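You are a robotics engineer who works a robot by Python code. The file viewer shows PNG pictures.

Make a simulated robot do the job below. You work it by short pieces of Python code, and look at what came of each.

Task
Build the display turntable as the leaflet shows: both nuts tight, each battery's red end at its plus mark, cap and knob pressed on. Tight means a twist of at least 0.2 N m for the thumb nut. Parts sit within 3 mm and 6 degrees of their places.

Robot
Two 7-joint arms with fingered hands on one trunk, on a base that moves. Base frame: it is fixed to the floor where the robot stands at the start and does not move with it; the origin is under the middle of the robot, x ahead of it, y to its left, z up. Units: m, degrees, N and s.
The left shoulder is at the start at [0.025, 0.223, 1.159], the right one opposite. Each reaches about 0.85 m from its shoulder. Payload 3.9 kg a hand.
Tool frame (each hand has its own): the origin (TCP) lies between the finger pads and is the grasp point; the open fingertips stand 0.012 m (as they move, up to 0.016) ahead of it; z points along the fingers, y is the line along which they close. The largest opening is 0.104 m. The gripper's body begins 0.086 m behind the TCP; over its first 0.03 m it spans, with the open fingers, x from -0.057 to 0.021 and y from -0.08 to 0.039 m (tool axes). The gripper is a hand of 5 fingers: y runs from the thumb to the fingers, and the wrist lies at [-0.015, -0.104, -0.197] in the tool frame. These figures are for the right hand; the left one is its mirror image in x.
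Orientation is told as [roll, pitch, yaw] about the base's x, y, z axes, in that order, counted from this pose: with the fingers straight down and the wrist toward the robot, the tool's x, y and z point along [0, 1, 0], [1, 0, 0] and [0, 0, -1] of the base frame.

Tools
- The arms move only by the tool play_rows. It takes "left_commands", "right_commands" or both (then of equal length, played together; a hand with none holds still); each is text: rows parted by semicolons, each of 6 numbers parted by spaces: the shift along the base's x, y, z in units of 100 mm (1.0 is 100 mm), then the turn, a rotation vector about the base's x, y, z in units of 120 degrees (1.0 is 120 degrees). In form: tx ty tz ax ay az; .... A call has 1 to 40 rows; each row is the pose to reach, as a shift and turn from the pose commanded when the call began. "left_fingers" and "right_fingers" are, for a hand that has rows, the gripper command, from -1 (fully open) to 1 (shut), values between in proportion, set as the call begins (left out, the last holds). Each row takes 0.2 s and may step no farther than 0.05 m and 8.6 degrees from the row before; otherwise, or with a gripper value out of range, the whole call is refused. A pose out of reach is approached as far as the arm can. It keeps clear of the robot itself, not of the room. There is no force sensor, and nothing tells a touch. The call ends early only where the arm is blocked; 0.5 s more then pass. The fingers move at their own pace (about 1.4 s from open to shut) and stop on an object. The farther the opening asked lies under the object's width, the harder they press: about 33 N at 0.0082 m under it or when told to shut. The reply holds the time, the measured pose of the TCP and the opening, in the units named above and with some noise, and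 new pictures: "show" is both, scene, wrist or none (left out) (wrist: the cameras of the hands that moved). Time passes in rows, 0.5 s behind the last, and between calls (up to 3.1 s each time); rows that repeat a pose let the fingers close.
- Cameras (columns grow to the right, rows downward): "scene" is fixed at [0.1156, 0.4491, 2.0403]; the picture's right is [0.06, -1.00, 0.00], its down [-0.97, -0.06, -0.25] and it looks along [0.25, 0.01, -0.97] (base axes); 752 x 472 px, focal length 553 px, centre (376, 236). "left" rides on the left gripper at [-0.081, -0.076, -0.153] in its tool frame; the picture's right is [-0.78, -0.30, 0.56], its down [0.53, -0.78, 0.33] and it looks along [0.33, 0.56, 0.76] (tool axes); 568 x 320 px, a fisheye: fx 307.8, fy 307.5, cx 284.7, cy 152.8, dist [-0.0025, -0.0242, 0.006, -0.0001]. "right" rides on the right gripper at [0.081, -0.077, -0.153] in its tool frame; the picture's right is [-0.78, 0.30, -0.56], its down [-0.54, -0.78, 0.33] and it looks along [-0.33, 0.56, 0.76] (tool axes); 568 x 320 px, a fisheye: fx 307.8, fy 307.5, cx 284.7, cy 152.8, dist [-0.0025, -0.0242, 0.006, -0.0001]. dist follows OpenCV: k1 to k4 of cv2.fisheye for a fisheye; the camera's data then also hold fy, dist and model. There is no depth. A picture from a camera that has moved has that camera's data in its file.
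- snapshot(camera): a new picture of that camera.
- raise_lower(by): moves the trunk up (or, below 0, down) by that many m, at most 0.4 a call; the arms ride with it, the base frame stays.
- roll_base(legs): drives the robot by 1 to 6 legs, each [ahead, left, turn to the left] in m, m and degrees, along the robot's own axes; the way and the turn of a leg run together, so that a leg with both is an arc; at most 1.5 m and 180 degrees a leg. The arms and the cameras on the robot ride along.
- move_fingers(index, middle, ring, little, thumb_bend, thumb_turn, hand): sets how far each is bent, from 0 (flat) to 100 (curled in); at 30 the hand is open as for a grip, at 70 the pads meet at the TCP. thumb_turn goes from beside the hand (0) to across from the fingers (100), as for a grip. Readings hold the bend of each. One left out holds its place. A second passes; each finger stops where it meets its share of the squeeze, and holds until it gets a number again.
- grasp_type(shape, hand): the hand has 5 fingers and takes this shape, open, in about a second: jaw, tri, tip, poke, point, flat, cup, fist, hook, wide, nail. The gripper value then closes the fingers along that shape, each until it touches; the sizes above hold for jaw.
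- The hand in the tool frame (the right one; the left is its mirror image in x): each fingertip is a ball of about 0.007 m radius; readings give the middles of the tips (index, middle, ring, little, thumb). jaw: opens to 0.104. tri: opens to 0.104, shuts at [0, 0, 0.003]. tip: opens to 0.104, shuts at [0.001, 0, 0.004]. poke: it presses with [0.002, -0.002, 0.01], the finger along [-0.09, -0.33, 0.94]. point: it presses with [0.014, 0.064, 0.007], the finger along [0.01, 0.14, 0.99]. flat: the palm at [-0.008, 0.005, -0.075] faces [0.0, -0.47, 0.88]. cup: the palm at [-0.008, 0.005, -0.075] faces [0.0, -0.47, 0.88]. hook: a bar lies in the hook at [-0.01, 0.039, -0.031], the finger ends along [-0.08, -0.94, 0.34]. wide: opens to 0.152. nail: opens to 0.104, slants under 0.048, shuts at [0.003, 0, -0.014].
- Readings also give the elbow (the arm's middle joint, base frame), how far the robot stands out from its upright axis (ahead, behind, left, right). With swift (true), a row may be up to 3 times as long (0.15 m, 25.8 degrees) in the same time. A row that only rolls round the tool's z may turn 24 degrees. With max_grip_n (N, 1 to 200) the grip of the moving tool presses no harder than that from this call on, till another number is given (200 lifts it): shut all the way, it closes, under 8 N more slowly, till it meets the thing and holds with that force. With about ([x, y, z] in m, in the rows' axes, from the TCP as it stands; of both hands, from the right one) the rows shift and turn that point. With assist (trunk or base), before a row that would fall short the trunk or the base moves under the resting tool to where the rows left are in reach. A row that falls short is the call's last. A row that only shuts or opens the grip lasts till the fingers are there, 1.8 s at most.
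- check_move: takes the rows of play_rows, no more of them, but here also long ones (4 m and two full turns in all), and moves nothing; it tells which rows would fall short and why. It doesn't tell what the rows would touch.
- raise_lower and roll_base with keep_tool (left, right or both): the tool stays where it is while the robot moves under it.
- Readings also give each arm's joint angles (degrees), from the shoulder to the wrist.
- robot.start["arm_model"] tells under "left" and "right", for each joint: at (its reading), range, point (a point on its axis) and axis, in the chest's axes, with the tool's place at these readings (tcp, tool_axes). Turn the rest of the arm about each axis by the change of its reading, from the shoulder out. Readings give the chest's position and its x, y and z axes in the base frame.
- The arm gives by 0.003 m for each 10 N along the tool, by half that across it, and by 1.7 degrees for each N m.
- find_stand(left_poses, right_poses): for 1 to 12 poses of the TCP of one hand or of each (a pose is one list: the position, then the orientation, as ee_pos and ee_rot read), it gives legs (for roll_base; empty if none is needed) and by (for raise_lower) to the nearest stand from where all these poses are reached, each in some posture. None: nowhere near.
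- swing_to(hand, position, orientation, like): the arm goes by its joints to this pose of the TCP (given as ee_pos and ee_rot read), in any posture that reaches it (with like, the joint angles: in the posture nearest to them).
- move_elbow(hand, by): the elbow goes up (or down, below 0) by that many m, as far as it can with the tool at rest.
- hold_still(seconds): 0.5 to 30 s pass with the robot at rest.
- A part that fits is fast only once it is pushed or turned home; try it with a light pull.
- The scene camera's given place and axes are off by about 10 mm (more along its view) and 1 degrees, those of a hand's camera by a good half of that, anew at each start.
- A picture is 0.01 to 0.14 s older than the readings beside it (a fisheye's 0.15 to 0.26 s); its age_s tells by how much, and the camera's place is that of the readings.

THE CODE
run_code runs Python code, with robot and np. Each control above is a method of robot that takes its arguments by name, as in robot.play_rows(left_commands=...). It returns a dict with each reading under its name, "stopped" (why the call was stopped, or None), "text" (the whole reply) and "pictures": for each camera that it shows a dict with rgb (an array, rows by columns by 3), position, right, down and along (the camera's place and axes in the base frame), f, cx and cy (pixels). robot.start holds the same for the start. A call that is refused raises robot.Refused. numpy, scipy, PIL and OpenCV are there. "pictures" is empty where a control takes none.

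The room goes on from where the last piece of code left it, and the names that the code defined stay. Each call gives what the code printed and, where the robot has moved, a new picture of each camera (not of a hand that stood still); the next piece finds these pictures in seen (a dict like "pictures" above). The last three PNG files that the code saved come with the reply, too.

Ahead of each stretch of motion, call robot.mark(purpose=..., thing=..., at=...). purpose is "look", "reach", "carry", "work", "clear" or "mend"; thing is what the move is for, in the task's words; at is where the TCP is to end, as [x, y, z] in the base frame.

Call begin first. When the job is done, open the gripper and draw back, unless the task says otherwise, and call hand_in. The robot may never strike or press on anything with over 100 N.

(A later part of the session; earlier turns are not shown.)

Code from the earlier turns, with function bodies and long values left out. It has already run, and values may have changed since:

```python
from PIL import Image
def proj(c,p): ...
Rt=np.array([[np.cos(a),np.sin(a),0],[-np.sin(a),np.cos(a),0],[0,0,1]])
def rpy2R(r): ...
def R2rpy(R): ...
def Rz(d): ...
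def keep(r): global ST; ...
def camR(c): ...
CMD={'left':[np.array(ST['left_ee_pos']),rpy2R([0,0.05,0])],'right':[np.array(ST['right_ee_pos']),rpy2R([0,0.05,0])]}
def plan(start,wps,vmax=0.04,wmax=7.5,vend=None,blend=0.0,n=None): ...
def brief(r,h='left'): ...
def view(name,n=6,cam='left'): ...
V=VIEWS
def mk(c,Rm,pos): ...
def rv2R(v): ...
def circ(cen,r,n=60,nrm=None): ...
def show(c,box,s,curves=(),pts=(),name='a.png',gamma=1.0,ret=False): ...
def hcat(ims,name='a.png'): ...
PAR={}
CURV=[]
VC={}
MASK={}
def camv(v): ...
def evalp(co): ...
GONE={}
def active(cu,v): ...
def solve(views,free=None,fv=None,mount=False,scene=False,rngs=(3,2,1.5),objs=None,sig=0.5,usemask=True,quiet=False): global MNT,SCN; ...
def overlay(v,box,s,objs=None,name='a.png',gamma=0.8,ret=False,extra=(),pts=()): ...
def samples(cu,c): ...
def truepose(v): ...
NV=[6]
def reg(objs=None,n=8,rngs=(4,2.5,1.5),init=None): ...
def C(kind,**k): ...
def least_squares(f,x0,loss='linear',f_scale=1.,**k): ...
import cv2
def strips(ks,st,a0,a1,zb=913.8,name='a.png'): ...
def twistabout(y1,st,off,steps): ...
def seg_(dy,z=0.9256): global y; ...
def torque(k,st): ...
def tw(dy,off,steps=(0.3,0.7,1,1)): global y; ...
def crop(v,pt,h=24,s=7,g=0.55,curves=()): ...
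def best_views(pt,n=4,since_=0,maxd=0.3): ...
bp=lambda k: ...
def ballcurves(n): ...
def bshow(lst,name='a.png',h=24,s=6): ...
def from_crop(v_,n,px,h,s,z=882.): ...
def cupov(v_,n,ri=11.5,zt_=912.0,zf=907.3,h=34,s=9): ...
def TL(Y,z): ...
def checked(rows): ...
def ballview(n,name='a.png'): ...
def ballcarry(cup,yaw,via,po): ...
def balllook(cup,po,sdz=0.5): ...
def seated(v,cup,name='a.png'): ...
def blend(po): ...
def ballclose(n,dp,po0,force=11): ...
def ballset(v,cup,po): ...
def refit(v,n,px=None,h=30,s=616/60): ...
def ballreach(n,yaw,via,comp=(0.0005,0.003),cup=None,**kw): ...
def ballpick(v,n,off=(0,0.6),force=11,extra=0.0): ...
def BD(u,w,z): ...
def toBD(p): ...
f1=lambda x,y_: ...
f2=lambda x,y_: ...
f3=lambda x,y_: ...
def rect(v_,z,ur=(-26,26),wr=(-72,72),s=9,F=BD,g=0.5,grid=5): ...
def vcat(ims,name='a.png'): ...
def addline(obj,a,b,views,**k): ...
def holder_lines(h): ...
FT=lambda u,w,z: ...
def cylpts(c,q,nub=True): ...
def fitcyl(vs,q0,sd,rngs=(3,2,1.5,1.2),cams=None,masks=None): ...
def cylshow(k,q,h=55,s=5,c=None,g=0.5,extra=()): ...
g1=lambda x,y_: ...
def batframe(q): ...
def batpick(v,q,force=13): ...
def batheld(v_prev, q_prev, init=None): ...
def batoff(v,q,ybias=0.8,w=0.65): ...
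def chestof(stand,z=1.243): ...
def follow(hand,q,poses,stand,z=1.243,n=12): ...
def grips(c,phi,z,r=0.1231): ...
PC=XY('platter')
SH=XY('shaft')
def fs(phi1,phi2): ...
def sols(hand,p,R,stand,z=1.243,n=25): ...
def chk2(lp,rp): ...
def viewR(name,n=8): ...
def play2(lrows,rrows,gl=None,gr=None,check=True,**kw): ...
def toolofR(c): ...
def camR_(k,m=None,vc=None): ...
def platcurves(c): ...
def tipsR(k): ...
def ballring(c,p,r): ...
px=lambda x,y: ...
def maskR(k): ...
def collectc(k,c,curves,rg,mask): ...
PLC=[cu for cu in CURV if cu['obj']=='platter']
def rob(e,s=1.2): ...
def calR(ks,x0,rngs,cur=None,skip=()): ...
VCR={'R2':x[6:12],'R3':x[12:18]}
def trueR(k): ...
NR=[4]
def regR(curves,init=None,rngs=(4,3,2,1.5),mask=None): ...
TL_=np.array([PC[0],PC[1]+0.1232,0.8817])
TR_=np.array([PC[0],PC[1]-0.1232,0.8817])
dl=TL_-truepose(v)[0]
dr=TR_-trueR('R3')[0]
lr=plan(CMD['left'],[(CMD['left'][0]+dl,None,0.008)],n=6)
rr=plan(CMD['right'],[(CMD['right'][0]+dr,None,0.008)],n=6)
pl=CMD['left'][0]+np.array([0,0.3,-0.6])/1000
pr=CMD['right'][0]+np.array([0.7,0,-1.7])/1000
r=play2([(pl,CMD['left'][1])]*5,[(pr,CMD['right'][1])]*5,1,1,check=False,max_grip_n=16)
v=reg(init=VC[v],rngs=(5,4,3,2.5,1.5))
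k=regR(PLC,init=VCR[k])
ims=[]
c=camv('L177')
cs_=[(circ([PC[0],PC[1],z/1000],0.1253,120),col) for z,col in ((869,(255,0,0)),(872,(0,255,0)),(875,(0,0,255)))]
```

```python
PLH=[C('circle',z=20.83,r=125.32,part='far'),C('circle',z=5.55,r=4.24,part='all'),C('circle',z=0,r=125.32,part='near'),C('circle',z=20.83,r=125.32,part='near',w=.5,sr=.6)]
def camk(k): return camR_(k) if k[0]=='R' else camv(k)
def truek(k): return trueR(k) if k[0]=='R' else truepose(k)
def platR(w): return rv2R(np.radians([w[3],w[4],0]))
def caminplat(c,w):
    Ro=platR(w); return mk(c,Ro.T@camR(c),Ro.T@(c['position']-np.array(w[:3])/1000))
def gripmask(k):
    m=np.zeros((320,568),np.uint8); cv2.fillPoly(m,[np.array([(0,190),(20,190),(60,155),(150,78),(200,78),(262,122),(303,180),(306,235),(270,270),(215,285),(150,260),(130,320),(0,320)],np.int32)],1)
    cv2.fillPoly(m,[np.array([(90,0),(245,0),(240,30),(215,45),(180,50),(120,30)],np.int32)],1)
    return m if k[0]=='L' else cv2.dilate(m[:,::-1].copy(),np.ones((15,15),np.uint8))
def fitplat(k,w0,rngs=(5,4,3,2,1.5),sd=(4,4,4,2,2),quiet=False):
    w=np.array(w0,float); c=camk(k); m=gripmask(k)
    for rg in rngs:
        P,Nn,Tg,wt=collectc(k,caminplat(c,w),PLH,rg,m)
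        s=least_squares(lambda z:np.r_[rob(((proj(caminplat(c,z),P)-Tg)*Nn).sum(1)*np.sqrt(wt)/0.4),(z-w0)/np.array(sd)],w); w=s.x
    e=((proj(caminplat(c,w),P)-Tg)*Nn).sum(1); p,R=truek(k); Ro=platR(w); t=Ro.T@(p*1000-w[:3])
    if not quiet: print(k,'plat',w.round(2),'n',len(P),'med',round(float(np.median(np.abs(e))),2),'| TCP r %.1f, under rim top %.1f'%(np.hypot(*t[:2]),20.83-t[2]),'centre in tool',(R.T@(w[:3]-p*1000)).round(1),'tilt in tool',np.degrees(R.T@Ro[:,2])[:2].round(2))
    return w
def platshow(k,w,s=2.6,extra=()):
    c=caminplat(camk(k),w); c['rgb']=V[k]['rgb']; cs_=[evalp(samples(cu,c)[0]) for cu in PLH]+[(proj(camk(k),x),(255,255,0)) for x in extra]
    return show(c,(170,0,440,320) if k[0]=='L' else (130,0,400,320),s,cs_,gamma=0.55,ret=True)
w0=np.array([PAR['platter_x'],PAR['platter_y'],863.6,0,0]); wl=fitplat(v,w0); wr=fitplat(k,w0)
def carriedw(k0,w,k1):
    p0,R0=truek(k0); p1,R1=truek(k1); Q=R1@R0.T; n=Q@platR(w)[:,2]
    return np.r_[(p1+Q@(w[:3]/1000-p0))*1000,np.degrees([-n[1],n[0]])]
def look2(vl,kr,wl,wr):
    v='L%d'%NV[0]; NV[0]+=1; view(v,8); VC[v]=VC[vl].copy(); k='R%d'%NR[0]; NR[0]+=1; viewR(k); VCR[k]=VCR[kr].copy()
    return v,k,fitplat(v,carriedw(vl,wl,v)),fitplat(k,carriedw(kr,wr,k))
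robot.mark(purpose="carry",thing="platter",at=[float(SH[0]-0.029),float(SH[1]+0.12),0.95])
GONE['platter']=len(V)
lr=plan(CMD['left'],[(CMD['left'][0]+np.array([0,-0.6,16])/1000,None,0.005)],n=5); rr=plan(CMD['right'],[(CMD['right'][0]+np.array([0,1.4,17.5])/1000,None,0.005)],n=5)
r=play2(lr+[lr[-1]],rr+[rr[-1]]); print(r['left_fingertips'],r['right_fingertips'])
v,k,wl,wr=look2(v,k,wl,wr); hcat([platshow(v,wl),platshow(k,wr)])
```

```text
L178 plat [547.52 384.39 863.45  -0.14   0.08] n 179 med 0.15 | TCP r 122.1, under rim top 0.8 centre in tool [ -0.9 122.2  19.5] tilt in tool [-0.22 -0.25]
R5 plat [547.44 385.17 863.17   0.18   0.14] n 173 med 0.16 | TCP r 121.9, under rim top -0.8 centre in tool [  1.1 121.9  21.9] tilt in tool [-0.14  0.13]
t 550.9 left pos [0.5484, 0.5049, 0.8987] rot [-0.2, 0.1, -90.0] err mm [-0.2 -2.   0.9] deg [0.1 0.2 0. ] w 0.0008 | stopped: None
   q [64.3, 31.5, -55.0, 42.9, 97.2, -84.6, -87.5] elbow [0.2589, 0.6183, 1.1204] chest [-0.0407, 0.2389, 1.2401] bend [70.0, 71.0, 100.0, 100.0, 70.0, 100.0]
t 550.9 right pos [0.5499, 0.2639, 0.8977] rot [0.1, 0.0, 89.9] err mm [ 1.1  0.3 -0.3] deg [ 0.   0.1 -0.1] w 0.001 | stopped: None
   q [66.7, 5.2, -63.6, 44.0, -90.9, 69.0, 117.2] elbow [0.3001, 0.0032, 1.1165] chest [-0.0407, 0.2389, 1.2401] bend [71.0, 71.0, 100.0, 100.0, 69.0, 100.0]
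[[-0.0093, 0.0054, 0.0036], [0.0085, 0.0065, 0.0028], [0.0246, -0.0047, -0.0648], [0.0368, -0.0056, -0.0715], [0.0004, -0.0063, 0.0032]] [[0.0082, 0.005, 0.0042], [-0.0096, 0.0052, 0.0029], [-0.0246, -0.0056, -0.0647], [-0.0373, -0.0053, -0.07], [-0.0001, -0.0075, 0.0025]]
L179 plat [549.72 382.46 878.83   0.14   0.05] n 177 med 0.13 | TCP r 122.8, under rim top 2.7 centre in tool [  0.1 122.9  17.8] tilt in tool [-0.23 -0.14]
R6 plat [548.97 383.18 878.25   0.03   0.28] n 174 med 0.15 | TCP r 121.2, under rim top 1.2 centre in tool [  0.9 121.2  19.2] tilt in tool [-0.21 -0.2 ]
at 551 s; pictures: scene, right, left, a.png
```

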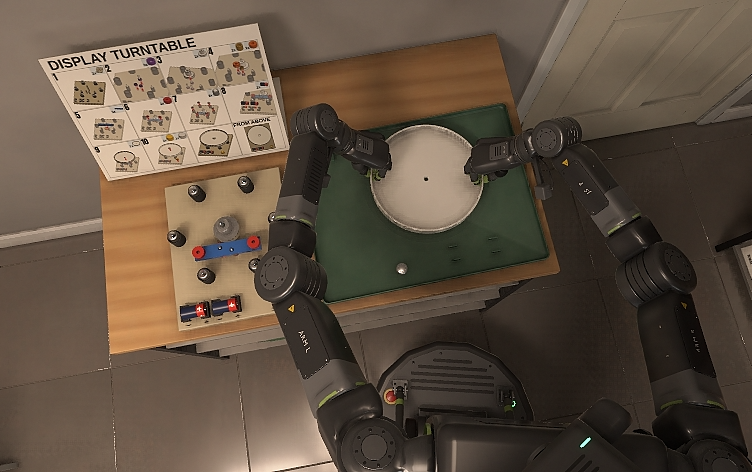

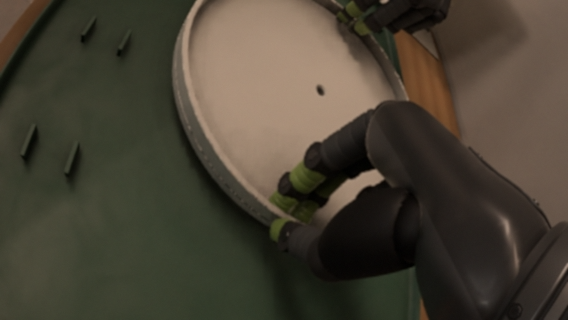

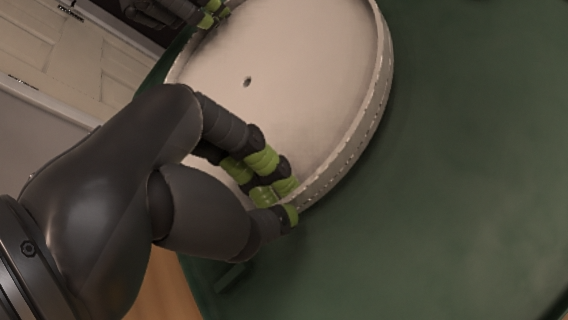

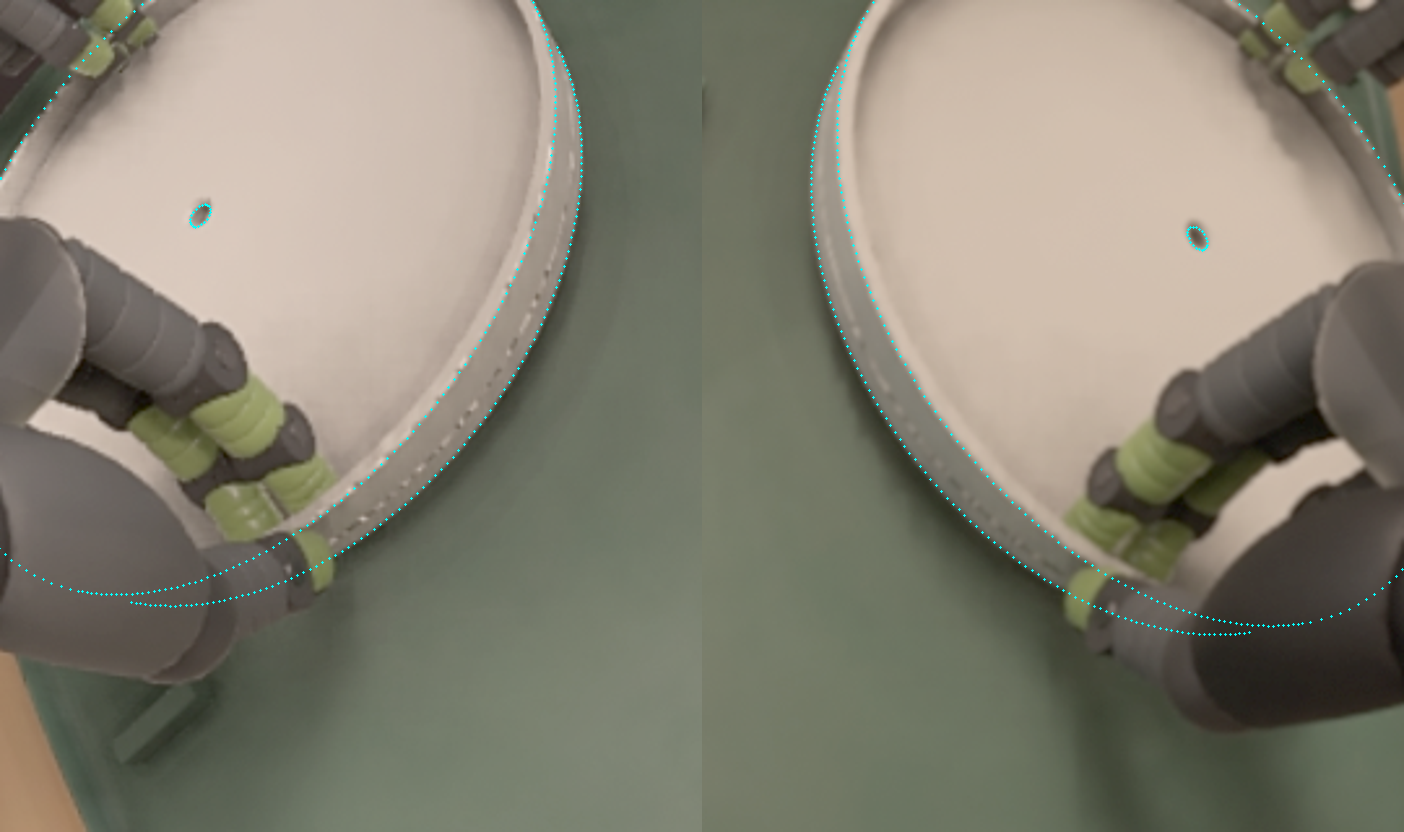

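```python
def both(wps,vmax=0.03,hold=0,**kw):
    lr=plan(CMD['left'],[(CMD['left'][0]+np.array(w[0],float),None,*w[1:]) for w in wps],vmax=vmax)
    rr=[(CMD['right'][0]+(p-CMD['left'][0]),CMD['right'][1]) for p,_ in lr]
    return play2(lr+[lr[-1]]*hold,rr+[rr[-1]]*hold,**kw)
r=both([((-0.004,0,0.03),0.012),((-0.021,0.012,0.093),0.018)],hold=0); print(r['left_fingertips'],r['right_fingertips'])
v,k,wl,wr=look2(v,k,wl,wr); hcat([platshow(v,wl),platshow(k,wr)])
```

```text
t 552.8 left pos [0.5276, 0.5178, 0.992] rot [-0.1, 0.2, -90.1] err mm [-0.  -1.1  1.2] deg [ 0.2  0.1 -0.1] w 0.0009 | stopped: None
   q [68.3, 40.3, -53.9, 59.0, 100.5, -90.5, -75.7] elbow [0.2438, 0.6613, 1.1516] chest [-0.0402, 0.2398, 1.2399] bend [70.0, 71.0, 100.0, 100.0, 70.0, 100.0]
t 552.8 right pos [0.5286, 0.2746, 0.9903] rot [0.0, 0.1, 89.9] err mm [ 0.8 -1.  -0.7] deg [-0.1  0.  -0.1] w 0.0009 | stopped: None
   q [72.1, 10.0, -63.3, 59.9, -90.6, 74.3, 132.0] elbow [0.3107, -0.025, 1.1466] chest [-0.0402, 0.2398, 1.2399] bend [71.0, 71.0, 100.0, 100.0, 69.0, 100.0]
[[-0.0082, 0.0062, 0.0038], [0.011, 0.0065, 0.0028], [0.0247, -0.0043, -0.0659], [0.0368, -0.0056, -0.0715], [0.0008, -0.0081, 0.003]] [[0.0088, 0.0051, 0.0028], [-0.0096, 0.0052, 0.0029], [-0.0247, -0.0042, -0.0638], [-0.0373, -0.0053, -0.07], [-0.0001, -0.0075, 0.0025]]
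L180 plat [528.65 394.   972.12   0.18  -0.5 ] n 175 med 0.1 | TCP r 122.9, under rim top 2.6 centre in tool [  0.3 122.9  18.1] tilt in tool [-0.77 -0.07]
R7 plat [528.45 394.98 973.31   0.04  -0.2 ] n 176 med 0.11 | TCP r 121.3, under rim top 1.0 centre in tool [  0.2 121.4  19.3] tilt in tool [ 0.23 -0.22]
at 553 s; pictures: scene, right, left, a.png
```

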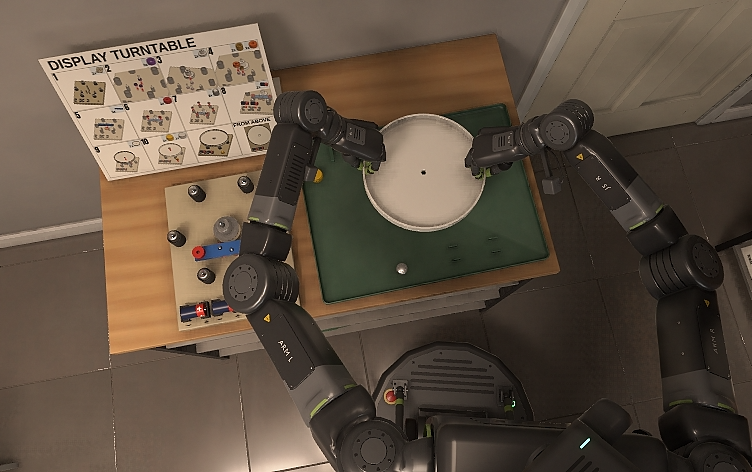

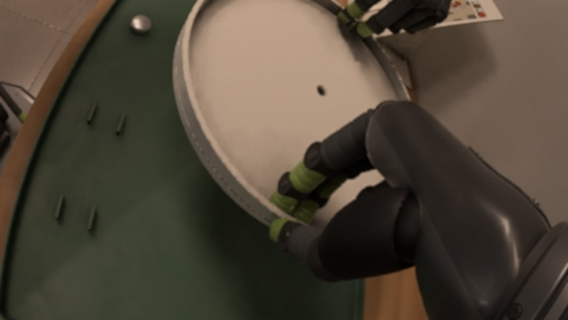

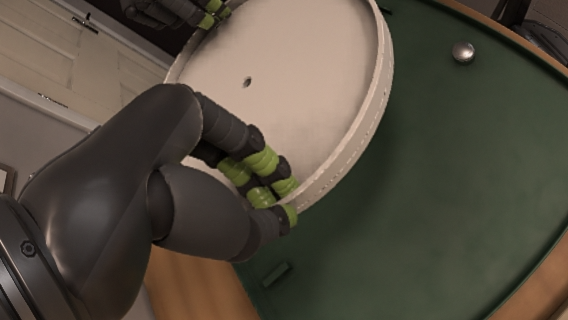

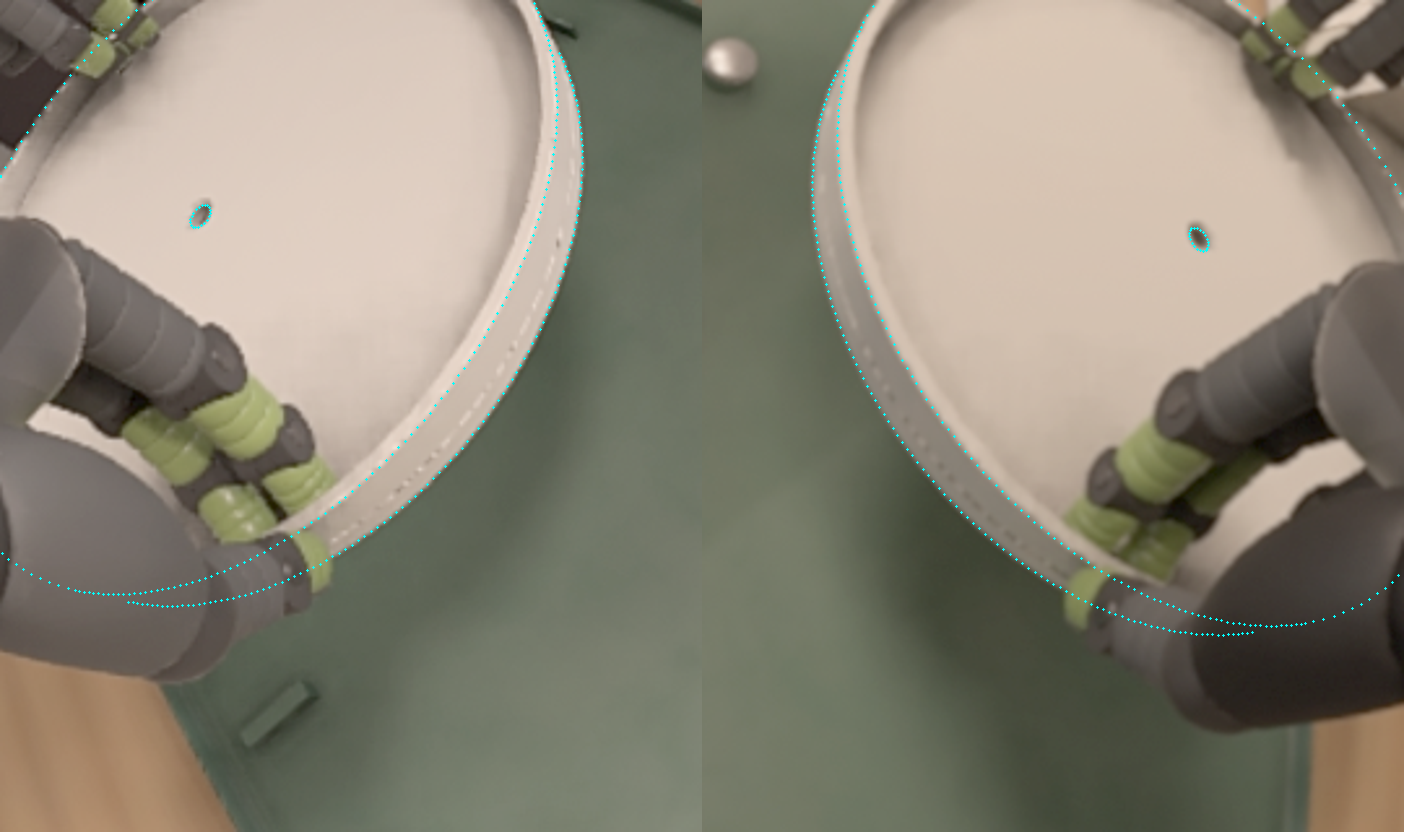

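```python
b0=np.array(ST['robot x, y, heading']); print(b0)
pre={h:(np.array(ST[h+'_ee_pos']),rpy2R(ST[h+'_ee_rot'])) for h in ('left','right')}
r=keep(robot.roll_base(legs=[[-0.032,0.27,13.8]]))
b1=np.array(r['robot x, y, heading']); print(b1,r['stopped'],'T',(Rt@np.r_[b1[:2],0]).round(3))
Q=Rz(b1[2]-b0[2])
for h in ('left','right'):
    CMD[h]=[np.r_[b1[:2],0]+Q@(CMD[h][0]-np.r_[b0[:2],0]),Q@CMD[h][1]]; brief(r,h)
print(r['left_fingertips'],r['right_fingertips'])
v,k,wl,wr=look2(v,k,wl,wr); hcat([platshow(v,wl),platshow(k,wr)])
overlay(v,(0,0,568,320),2.2,gamma=0.7,name='b.png')
```

```text
[-0.0165  0.2379 -0.2   ]
[-0.0756  0.501  13.4   ] None T [0.044 0.505 0.   ]
t 555.4 left pos [0.3844, 0.8992, 0.9913] rot [-0.3, -0.1, -76.5] err mm [-2.8 -2.8  0.5] deg [-0.2  0.3 -0.1] w 0.0007 | stopped: None
   q [68.4, 40.3, -53.8, 59.0, 100.5, -90.5, -75.6] elbow [0.0732, 0.9727, 1.1527] chest [-0.1023, 0.4983, 1.2393] bend [70.0, 71.0, 100.0, 100.0, 70.0, 100.0]
t 555.4 right pos [0.4406, 0.6628, 0.9908] rot [0.0, 0.0, 103.3] err mm [-3.9 -2.8 -0.2] deg [ 0.   0.  -0.3] w 0.0007 | stopped: None
   q [72.2, 10.0, -63.3, 59.8, -90.6, 74.3, 131.9] elbow [0.2989, 0.3229, 1.1481] chest [-0.1023, 0.4983, 1.2393] bend [70.0, 71.0, 100.0, 100.0, 69.0, 100.0]
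[[-0.0082, 0.0062, 0.0038], [0.0095, 0.0047, 0.0033], [0.0247, -0.0043, -0.0659], [0.0368, -0.0056, -0.0715], [0.0008, -0.0081, 0.003]] [[0.0079, 0.0054, 0.0044], [-0.0084, 0.0055, 0.0022], [-0.0247, -0.0042, -0.0638], [-0.0373, -0.0053, -0.07], [-0.0001, -0.0075, 0.0025]]
L181 plat [412.97 780.24 972.9    0.64  -1.71] n 181 med 0.11 | TCP r 122.7, under rim top 2.7 centre in tool [  0.5 122.7  18.2] tilt in tool [-2.12  0.04]
R8 plat [412.53 780.25 972.48   0.45  -1.49] n 167 med 0.19 | TCP r 121.2, under rim top 0.9 centre in tool [  0.1 121.3  19.3] tilt in tool [ 1.54 -0.29]
at 555 s; pictures: scene, right, left, a.png, b.png
```

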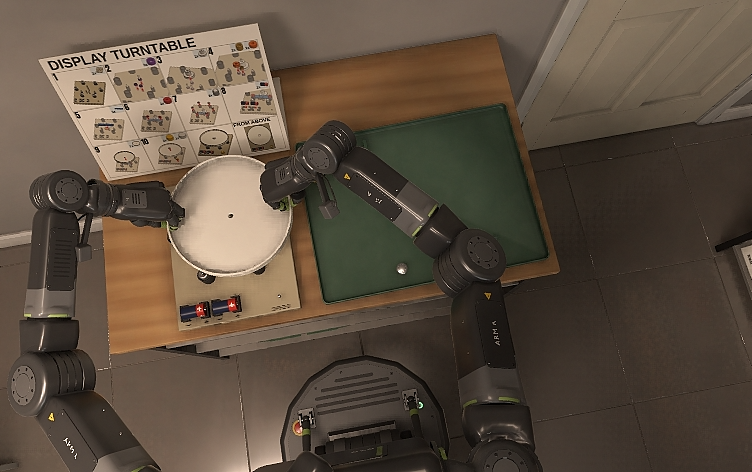

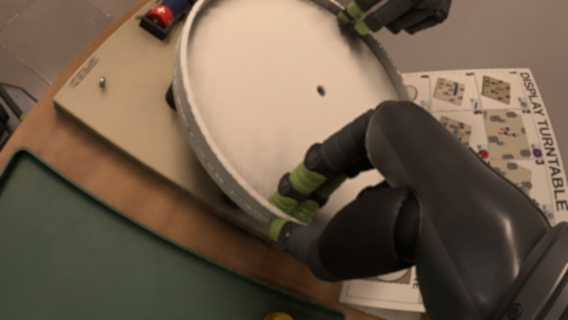

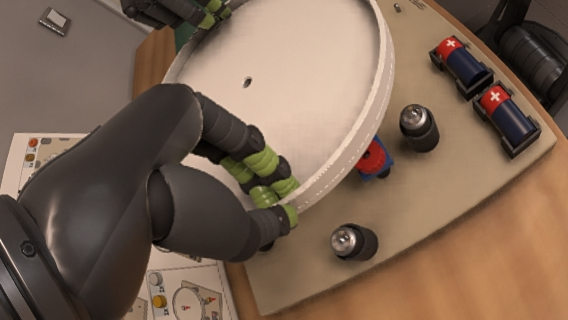

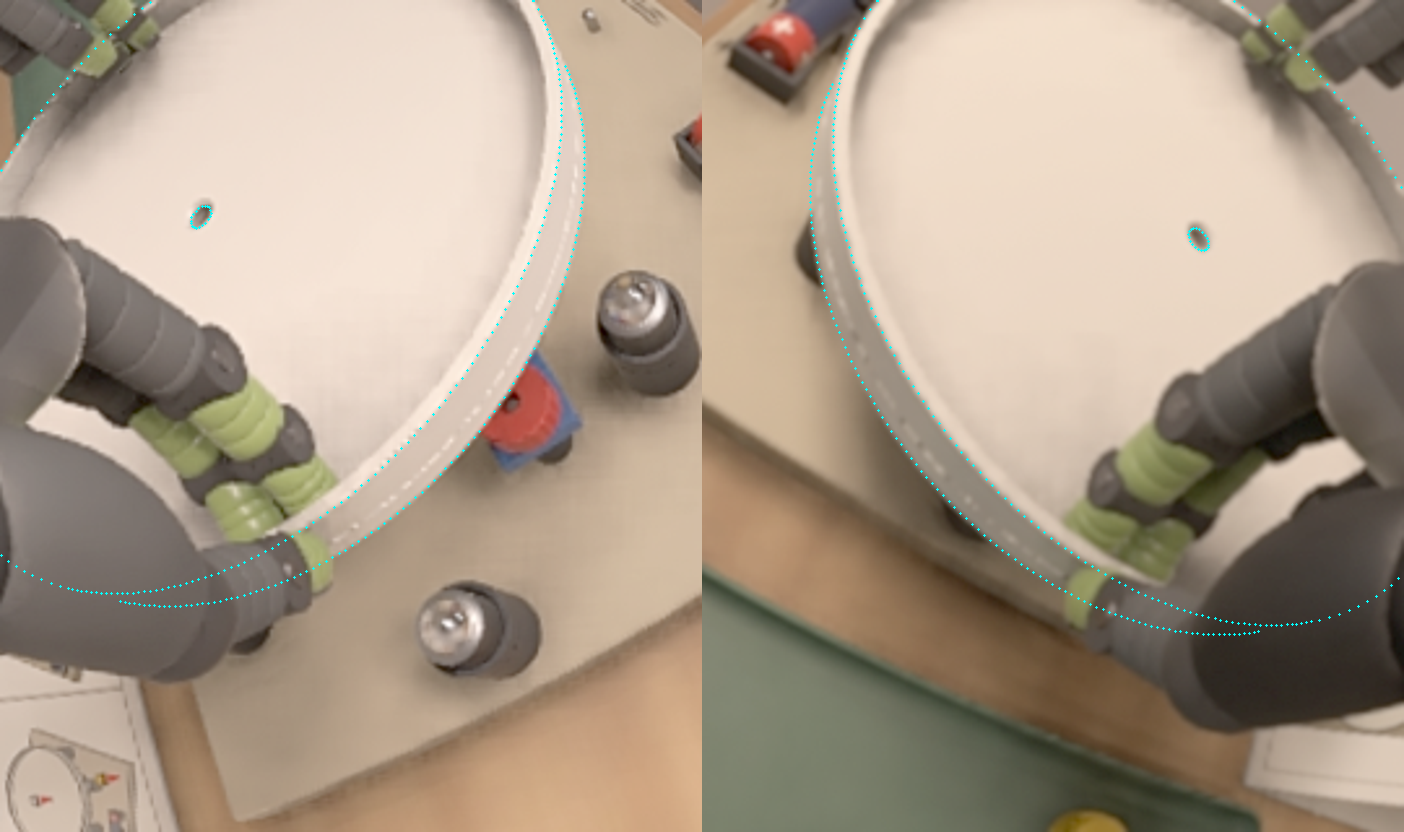

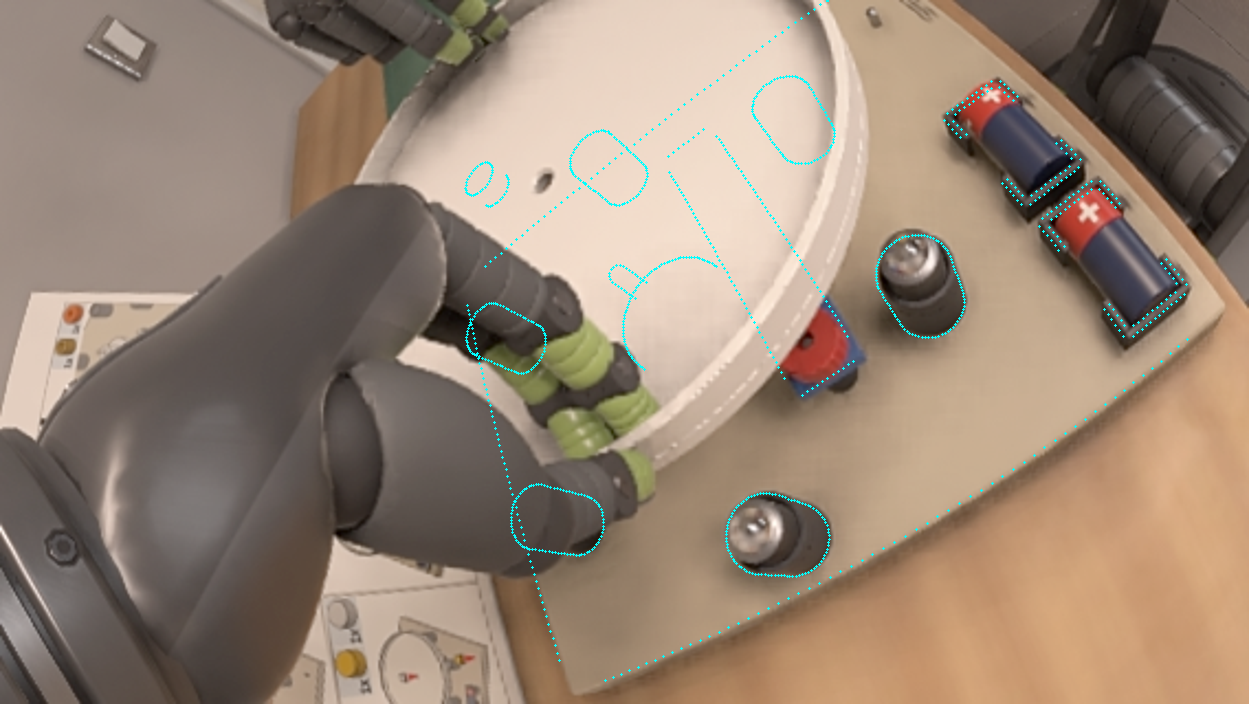

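```python
def platsil(k,w,grow=2.5):
    Ro=platR(w); P=np.r_[circ([0,0,-grow/1000],(125.3+grow)/1000,180),circ([0,0,(20.8+grow)/1000],(125.3+grow)/1000,180)]@Ro.T+np.array(w[:3])/1000
    m=np.zeros((320,568),np.uint8); cv2.fillConvexPoly(m,cv2.convexHull(proj(camk(k),P).astype(np.int32)),1); return m
def regplat(v,k,wl,wr,rngs=(5,4,3,2,1.5)):
    p0,R0=truepose(v); MASK[v]=platsil(v,wl)|gripmask(v)
    solve([v],free=[],rngs=rngs)
    p,R=truepose(v); Q=R@R0.T; n=Q@platR(wl)[:,2]; wl=np.r_[(p+Q@(wl[:3]/1000-p0))*1000,np.degrees([-n[1],n[0]])]
    print(v,'VC',VC[v].round(2),'true-CMD',((p-CMD['left'][0])*1000).round(1),'plat',wl.round(2),'to shaft',(SH*1000-wl[:2]).round(2))
    p0,R0=trueR(k); m=platsil(k,wr)|gripmask(k); vc=VCR[k].copy(); cur=[cu for cu in CURV if active(cu,v)]
    for rg in rngs:
        P,Nn,Tg,w=collectc(k,camR_(k,None,vc),cur,rg,m)
        s=least_squares(lambda z:np.r_[rob(((proj(camR_(k,None,z),P)-Tg)*Nn).sum(1)*np.sqrt(w)/0.5)*0.7,z/np.array([1.2,1.2,1.2,.12,.12,.12])],vc); vc=s.x
    VCR[k]=vc; p,R=trueR(k); Q=R@R0.T; n=Q@platR(wr)[:,2]; wr=np.r_[(p+Q@(wr[:3]/1000-p0))*1000,np.degrees([-n[1],n[0]])]
    print(k,len(P),round(float(np.median(np.abs(((proj(camR_(k),P)-Tg)*Nn).sum(1)))),2),'VC',vc.round(2),'true-CMD',((p-CMD['right'][0])*1000).round(1),'plat',wr.round(2),'to shaft',(SH*1000-wr[:2]).round(2))
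    return wl,wr
def worldshow(k,vref,box=(0,0,568,320),s=2.2):
    c=camk(k); cs_=[]
    for cu in CURV:
        if active(cu,vref):
            sm=samples(cu,c)
            if sm:
                P=evalp(sm[0]); P=P[(P-c['position'])@c['along']>0.02]
                if len(P): cs_.append(P)
    return show(c,box,s,cs_,gamma=0.7,ret=True)
wl,wr=regplat(v,k,wl,wr)
hcat([worldshow(v,v,(280,0,568,320),2.4),worldshow(k,v,(0,0,300,320),2.4)])
```

```text
{'L181': (390, 0.23)}
L181 VC [ 1.97 -0.08  0.48 -0.08 -0.05 -0.05] true-CMD [-1.9 -2.2  0.6] plat [414.08 780.63 973.08   0.51  -1.76] to shaft [-9.96 31.1 ]
R8 107 0.39 VC [ 0.22  0.41  1.13 -0.01  0.03 -0.17] true-CMD [-4.9 -2.3  1.2] plat [411.77 781.27 972.31   0.38  -1.47] to shaft [-7.65 30.46]
at 555 s; pictures: a.png
```

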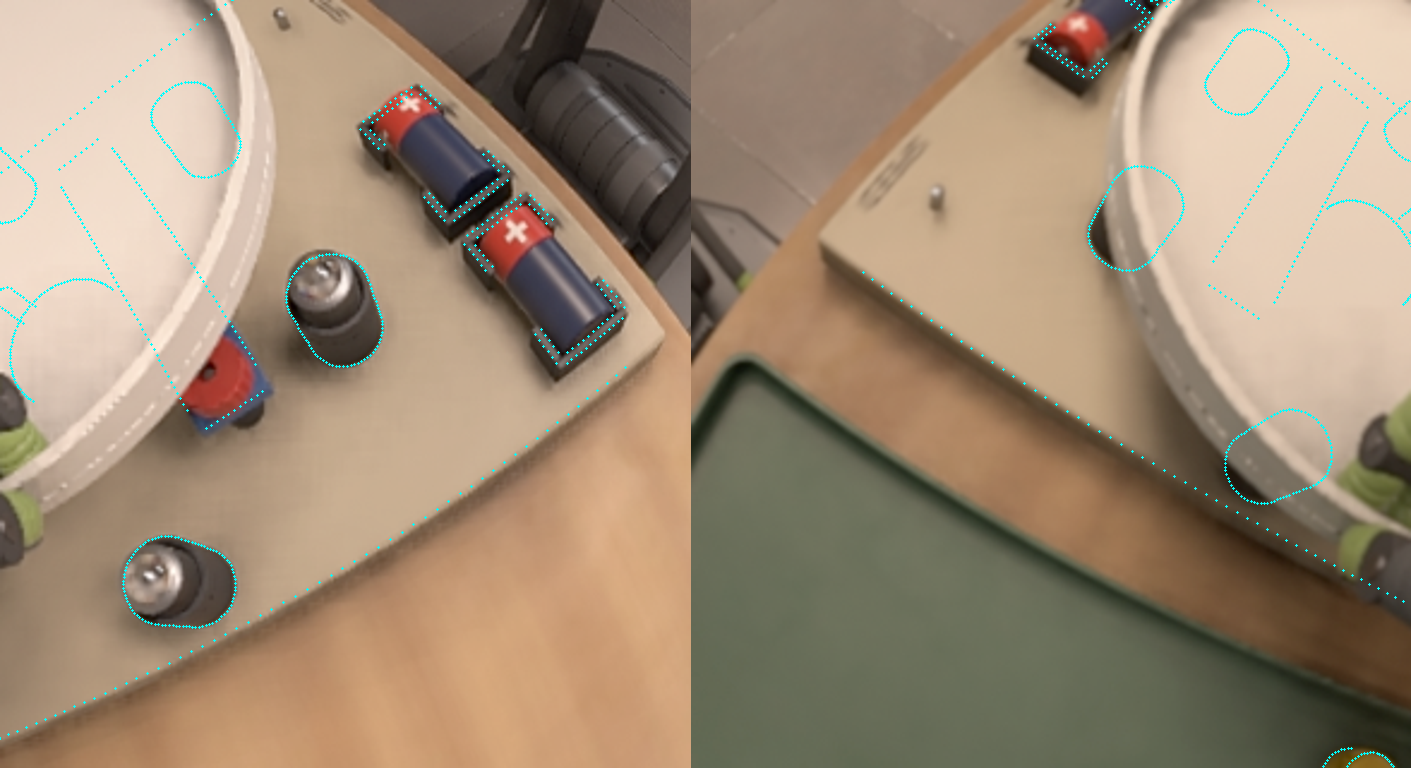

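```python
def both2(d,rot=(0,0),n=None,vmax=0.012,hold=1,via=None,**kw):
    Q=rv2R(np.radians([rot[0],rot[1],0])); mid=(CMD['left'][0]+CMD['right'][0])/2-np.array([0,0,0.015]); rows={}
    for h in ('left','right'):
        pe=mid+Q@(CMD[h][0]-mid)+np.array(d)
        wps=[(pe,Q@CMD[h][1])] if via is None else [(pe+np.array(via),Q@CMD[h][1]),(pe,Q@CMD[h][1],0.004)]
        rows[h]=plan(CMD[h],wps,vmax=vmax,n=n); n=len(rows[h])
    return play2(rows['left']+[rows['left'][-1]]*hold,rows['right']+[rows['right'][-1]]*hold,**kw)
r=both2((-0.0096,0.031,-0.018),rot=(-0.45,1.7),via=(0,0,0.005))
v,k,wl,wr=look2(v,k,wl,wr); wl,wr=regplat(v,k,wl,wr)
def holezoom(k,w,h=14,s=20):
    Ro=platR(w); c=camk(k); u=proj(c,np.array(w[:3])/1000+[0,0,0.005])
    cs_=[(circ([0,0,z/1000],0.0043,30)@Ro.T+np.array(w[:3])/1000,col) for z,col in ((0,(255,0,0)),(6.5,(0,255,255)))]
    top=np.array([SH[0],SH[1],0.945]); cs_.append((circ(top,0.004,30,nrm=top-c['position']),(255,255,0)))
    return show(c,(u[0]-h,u[1]-h,u[0]+h,u[1]+h),s,cs_,gamma=0.8,ret=True)
hcat([worldshow(v,v,(280,0,568,320),2.4),worldshow(k,v,(0,0,300,320),2.4)]); 
im=Image.new('RGB',(1120,560)); im.paste(holezoom(v,wl),(0,0)); im.paste(holezoom(k,wr),(560,0)); im.save('b.png')
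```

```text
t 556.9 left pos [0.3748, 0.9301, 0.9732] rot [-2.0, 0.1, -76.5] err mm [-3.2 -3.1  0.5] deg [ 0.1  0.3 -0.1] w 0.0007 | stopped: None
   q [67.9, 40.4, -53.6, 52.5, 100.4, -92.9, -81.2] elbow [0.0743, 0.9721, 1.1543] chest [-0.1024, 0.4969, 1.2393] bend [70.0, 71.0, 100.0, 100.0, 70.0, 100.0]
t 556.9 right pos [0.4327, 0.6939, 0.9726] rot [1.7, -0.1, 103.4] err mm [-2.7 -2.8 -0.5] deg [ 0.1 -0.  -0.2] w 0.0007 | stopped: None
   q [72.0, 4.3, -64.3, 53.0, -90.6, 72.9, 130.6] elbow [0.2903, 0.3542, 1.1459] chest [-0.1024, 0.4969, 1.2393] bend [70.0, 71.0, 100.0, 100.0, 69.0, 100.0]
L182 plat [404.2  811.27 955.39   0.18  -0.46] n 178 med 0.12 | TCP r 122.8, under rim top 2.4 centre in tool [  1.  122.8  18.2] tilt in tool [-2.4  -0.08]
R9 plat [403.32 811.76 955.47   0.07  -0.16] n 167 med 0.19 | TCP r 121.0, under rim top 1.2 centre in tool [  0.2 121.1  19.4] tilt in tool [ 2.03 -0.12]
{'L182': (261, 0.19)}
L182 VC [ 1.03  0.77  0.38 -0.   -0.02  0.11] true-CMD [-3.5 -1.7  1.1] plat [403.57 812.22 955.12   0.26  -0.44] to shaft [ 0.54 -0.49]
R9 189 0.37 VC [ 0.19  0.27  0.36 -0.02  0.04 -0.09] true-CMD [-3.5 -2.7  1.2] plat [403.14 811.58 954.69   0.07  -0.15] to shaft [0.97 0.14]
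at 557 s; pictures: scene, right, left, a.png, b.png
```

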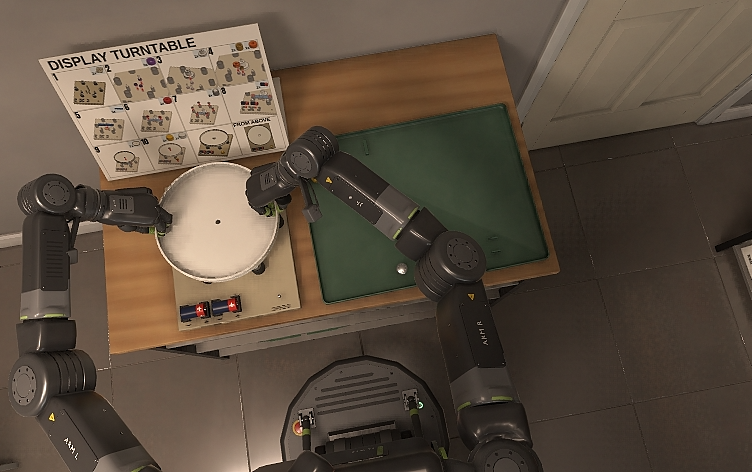

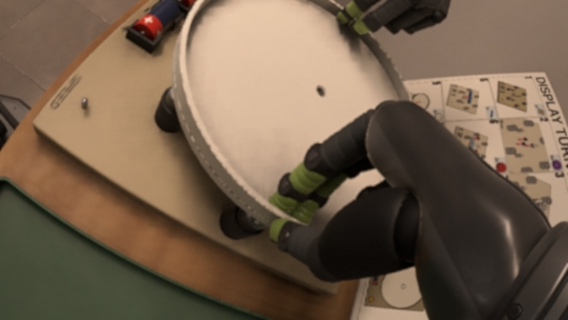

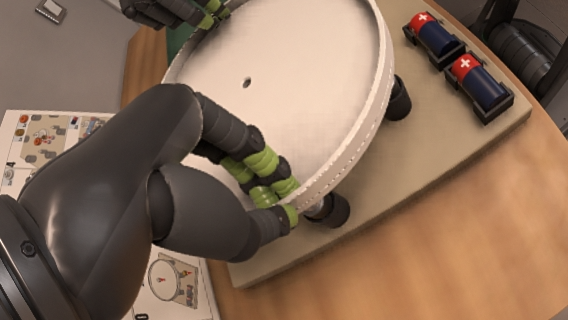

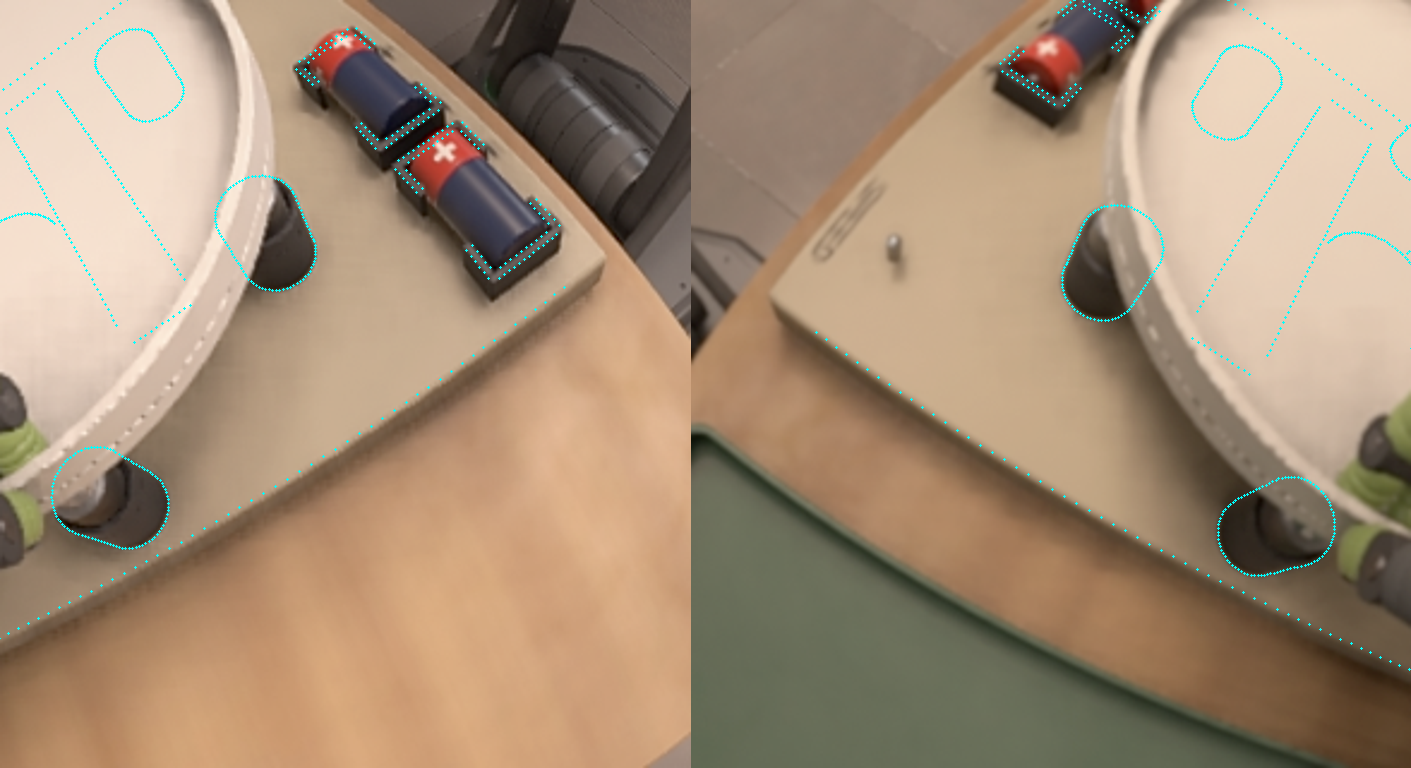

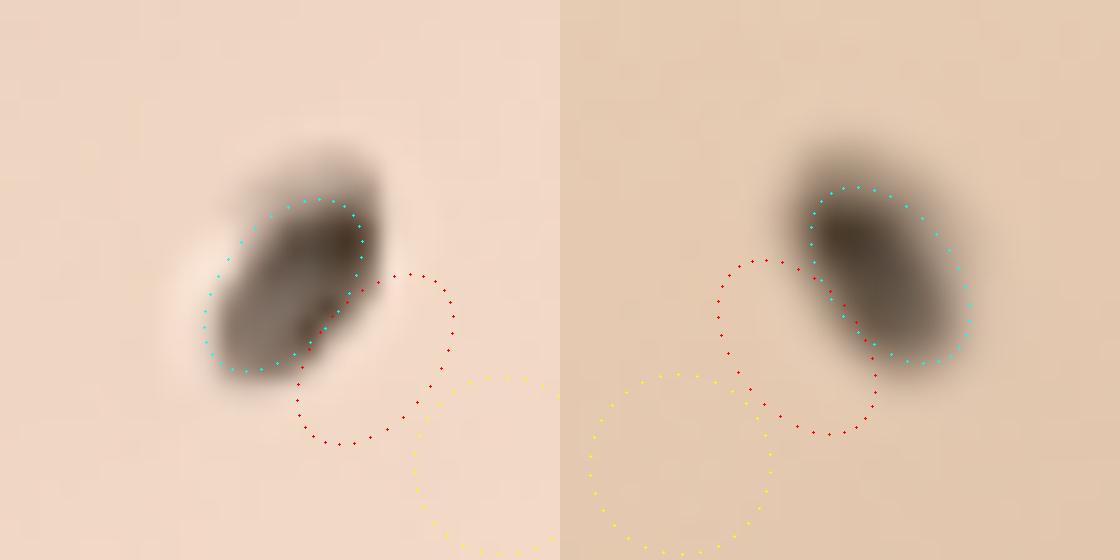

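```python
r=both2((0.0007,-0.0002,-0.0135),rot=(-0.1,0.3),vmax=0.003,check=False)
v,k,wl,wr=look2(v,k,wl,wr); wl,wr=regplat(v,k,wl,wr)
im=Image.new('RGB',(1120,560)); im.paste(holezoom(v,wl),(0,0)); im.paste(holezoom(k,wr),(560,0)); im.save('b.png')
```

```text
t 558.7 left pos [0.376, 0.9301, 0.9593] rot [-2.3, -0.1, -76.5] err mm [-2.8 -2.9  0.2] deg [-0.1  0.2 -0.1] w 0.0001 | stopped: None
   q [67.1, 39.5, -53.6, 50.4, 100.0, -92.3, -82.9] elbow [0.0756, 0.9685, 1.1476] chest [-0.1023, 0.497, 1.2393] bend [71.0, 71.0, 100.0, 100.0, 72.0, 100.0]
t 558.7 right pos [0.4332, 0.6937, 0.9588] rot [1.8, -0.2, 103.4] err mm [-3.  -2.8 -0.8] deg [ 0.3 -0.2 -0.2] w 0.0 | stopped: None
   q [70.7, 4.2, -64.7, 52.4, -90.9, 71.7, 129.6] elbow [0.2884, 0.3519, 1.1373] chest [-0.1023, 0.497, 1.2393] bend [72.0, 71.0, 100.0, 100.0, 69.0, 100.0]
L183 plat [404.39 811.04 940.32  -0.24   1.06] n 178 med 0.12 | TCP r 123.2, under rim top 1.1 centre in tool [ -0.2 123.2  19.7] tilt in tool [-1.24 -0.02]
R10 plat [403.79 809.45 940.    -0.67   0.52] n 166 med 0.15 | TCP r 119.5, under rim top 2.7 centre in tool [ -0.2 119.3  19.4] tilt in tool [1.11 0.61]
{'L183': (246, 0.17)}
L183 VC [ 0.57  1.8  -0.35  0.07 -0.03 -0.01] true-CMD [-2.9 -0.9  0.2] plat [403.71 812.04 939.45  -0.17   1.05] to shaft [ 0.41 -0.31]
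R10 154 0.47 VC [ 0.47  0.38  1.19 -0.02  0.07 -0.16] true-CMD [-4.3 -3.   0.4] plat [404.18 809.58 940.83  -0.67   0.56] to shaft [-0.07  2.15]
at 559 s; pictures: scene, right, left, b.png
```

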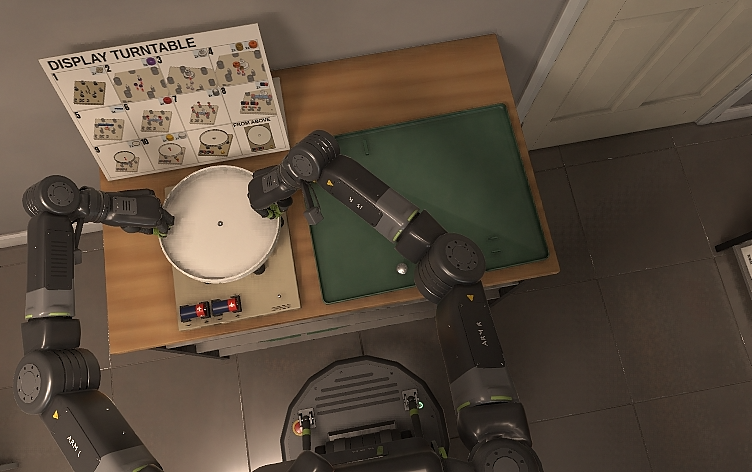

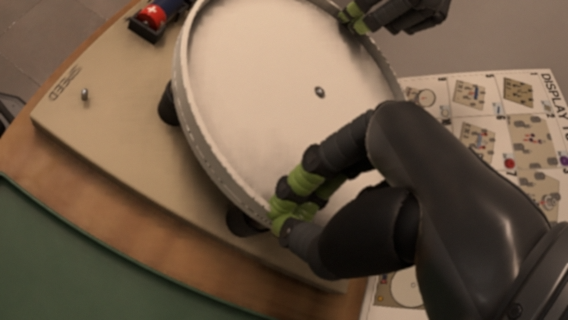

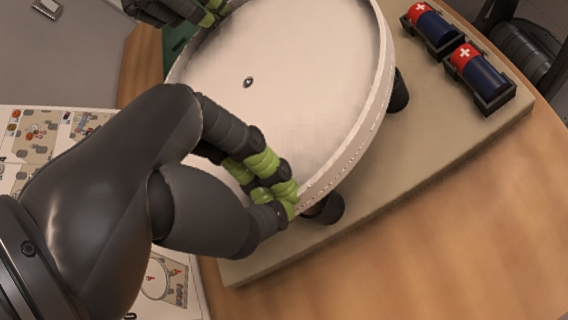

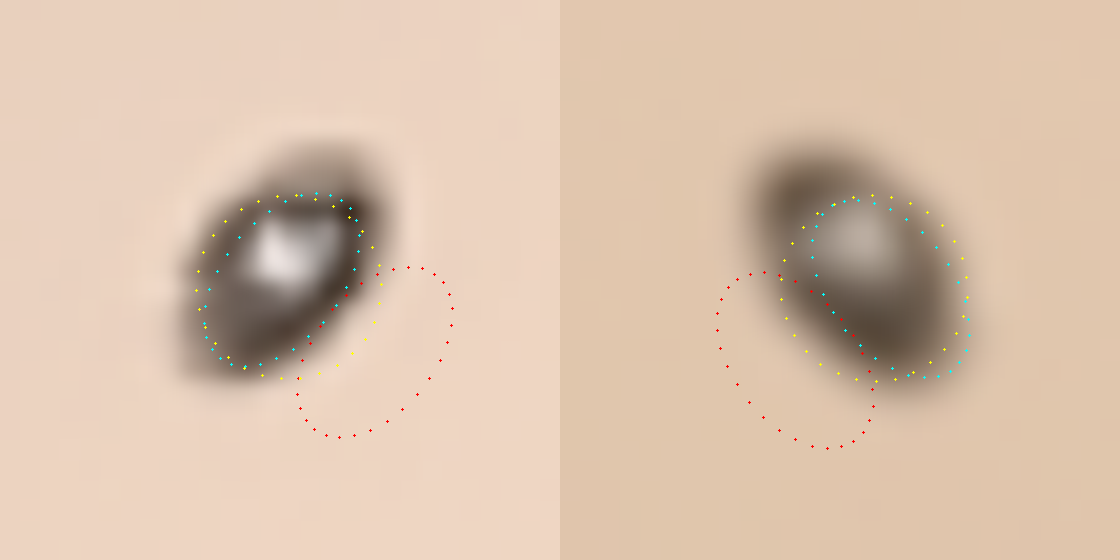

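```python
print(r['left_fingertips'],r['right_fingertips'])
r=both2((0.0,0.0,-0.0095),rot=(0.15,-0.6),vmax=0.003,check=False); print(r['left_fingertips'],r['right_fingertips'])
v,k,wl,wr=look2(v,k,wl,wr); wl,wr=regplat(v,k,wl,wr)
hcat([platshow(v,wl),platshow(k,wr)])
```

```text
[[-0.0087, 0.003, 0.0028], [0.0077, 0.0033, 0.0031], [0.0247, -0.0043, -0.0659], [0.0364, -0.0056, -0.0702], [-0.0009, -0.0043, 0.0019]] [[0.0096, 0.0013, 0.002], [-0.0084, 0.0026, 0.0022], [-0.0252, -0.0042, -0.0667], [-0.0356, -0.0046, -0.0693], [0.0005, -0.0041, 0.0005]]
t 560.0 left pos [0.3757, 0.9295, 0.9534] rot [-1.8, -0.4, -76.4] err mm [-3.  -3.5  3.8] deg [-0.4  0.3 -0. ] w 0.0001 | stopped: None
   q [66.3, 39.2, -53.3, 49.9, 99.9, -91.4, -83.9] elbow [0.0735, 0.9673, 1.1427] chest [-0.1031, 0.4961, 1.24] bend [71.0, 71.0, 100.0, 100.0, 72.0, 100.0]
t 560.0 right pos [0.4324, 0.6948, 0.9534] rot [1.7, -0.2, 103.4] err mm [-3.6 -1.7  3.3] deg [ 0.2  0.3 -0.2] w 0.0 | stopped: None
   q [70.2, 4.0, -64.8, 51.7, -91.0, 71.2, 128.9] elbow [0.289, 0.354, 1.1323] chest [-0.1031, 0.4961, 1.24] bend [72.0, 71.0, 100.0, 100.0, 69.0, 100.0]
[[-0.0072, 0.0027, 0.0033], [0.0077, 0.0033, 0.0031], [0.0247, -0.0043, -0.0659], [0.0364, -0.0056, -0.0702], [-0.0009, -0.0043, 0.0019]] [[0.0096, 0.0013, 0.002], [-0.0084, 0.0026, 0.0022], [-0.0252, -0.0042, -0.0667], [-0.0356, -0.0046, -0.0693], [0.0005, -0.0041, 0.0005]]
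L184 plat [404.25 812.55 931.88   0.5   -0.48] n 180 med 0.15 | TCP r 122.5, under rim top 2.1 centre in tool [ -0.8 122.3  19.8] tilt in tool [-2.22  0.47]
R11 plat [404.15 810.68 933.15  -0.34  -0.31] n 160 med 0.15 | TCP r 120.1, under rim top 1.3 centre in tool [ -0.6 120.   20.6] tilt in tool [1.93 0.48]
{'L184': (217, 0.19)}
L184 VC [-0.    1.42  0.85 -0.03  0.08  0.06] true-CMD [-2.2 -1.5  3. ] plat [403.78 812.17 933.23   0.4   -0.38] to shaft [ 0.33 -0.44]
R11 140 0.55 VC [-0.05  0.08  1.02 -0.03  0.08 -0.15] true-CMD [-5.  -3.   3.3] plat [403.62 810.37 932.97  -0.34  -0.31] to shaft [0.49 1.35]
at 560 s; pictures: scene, right, left, a.png
```

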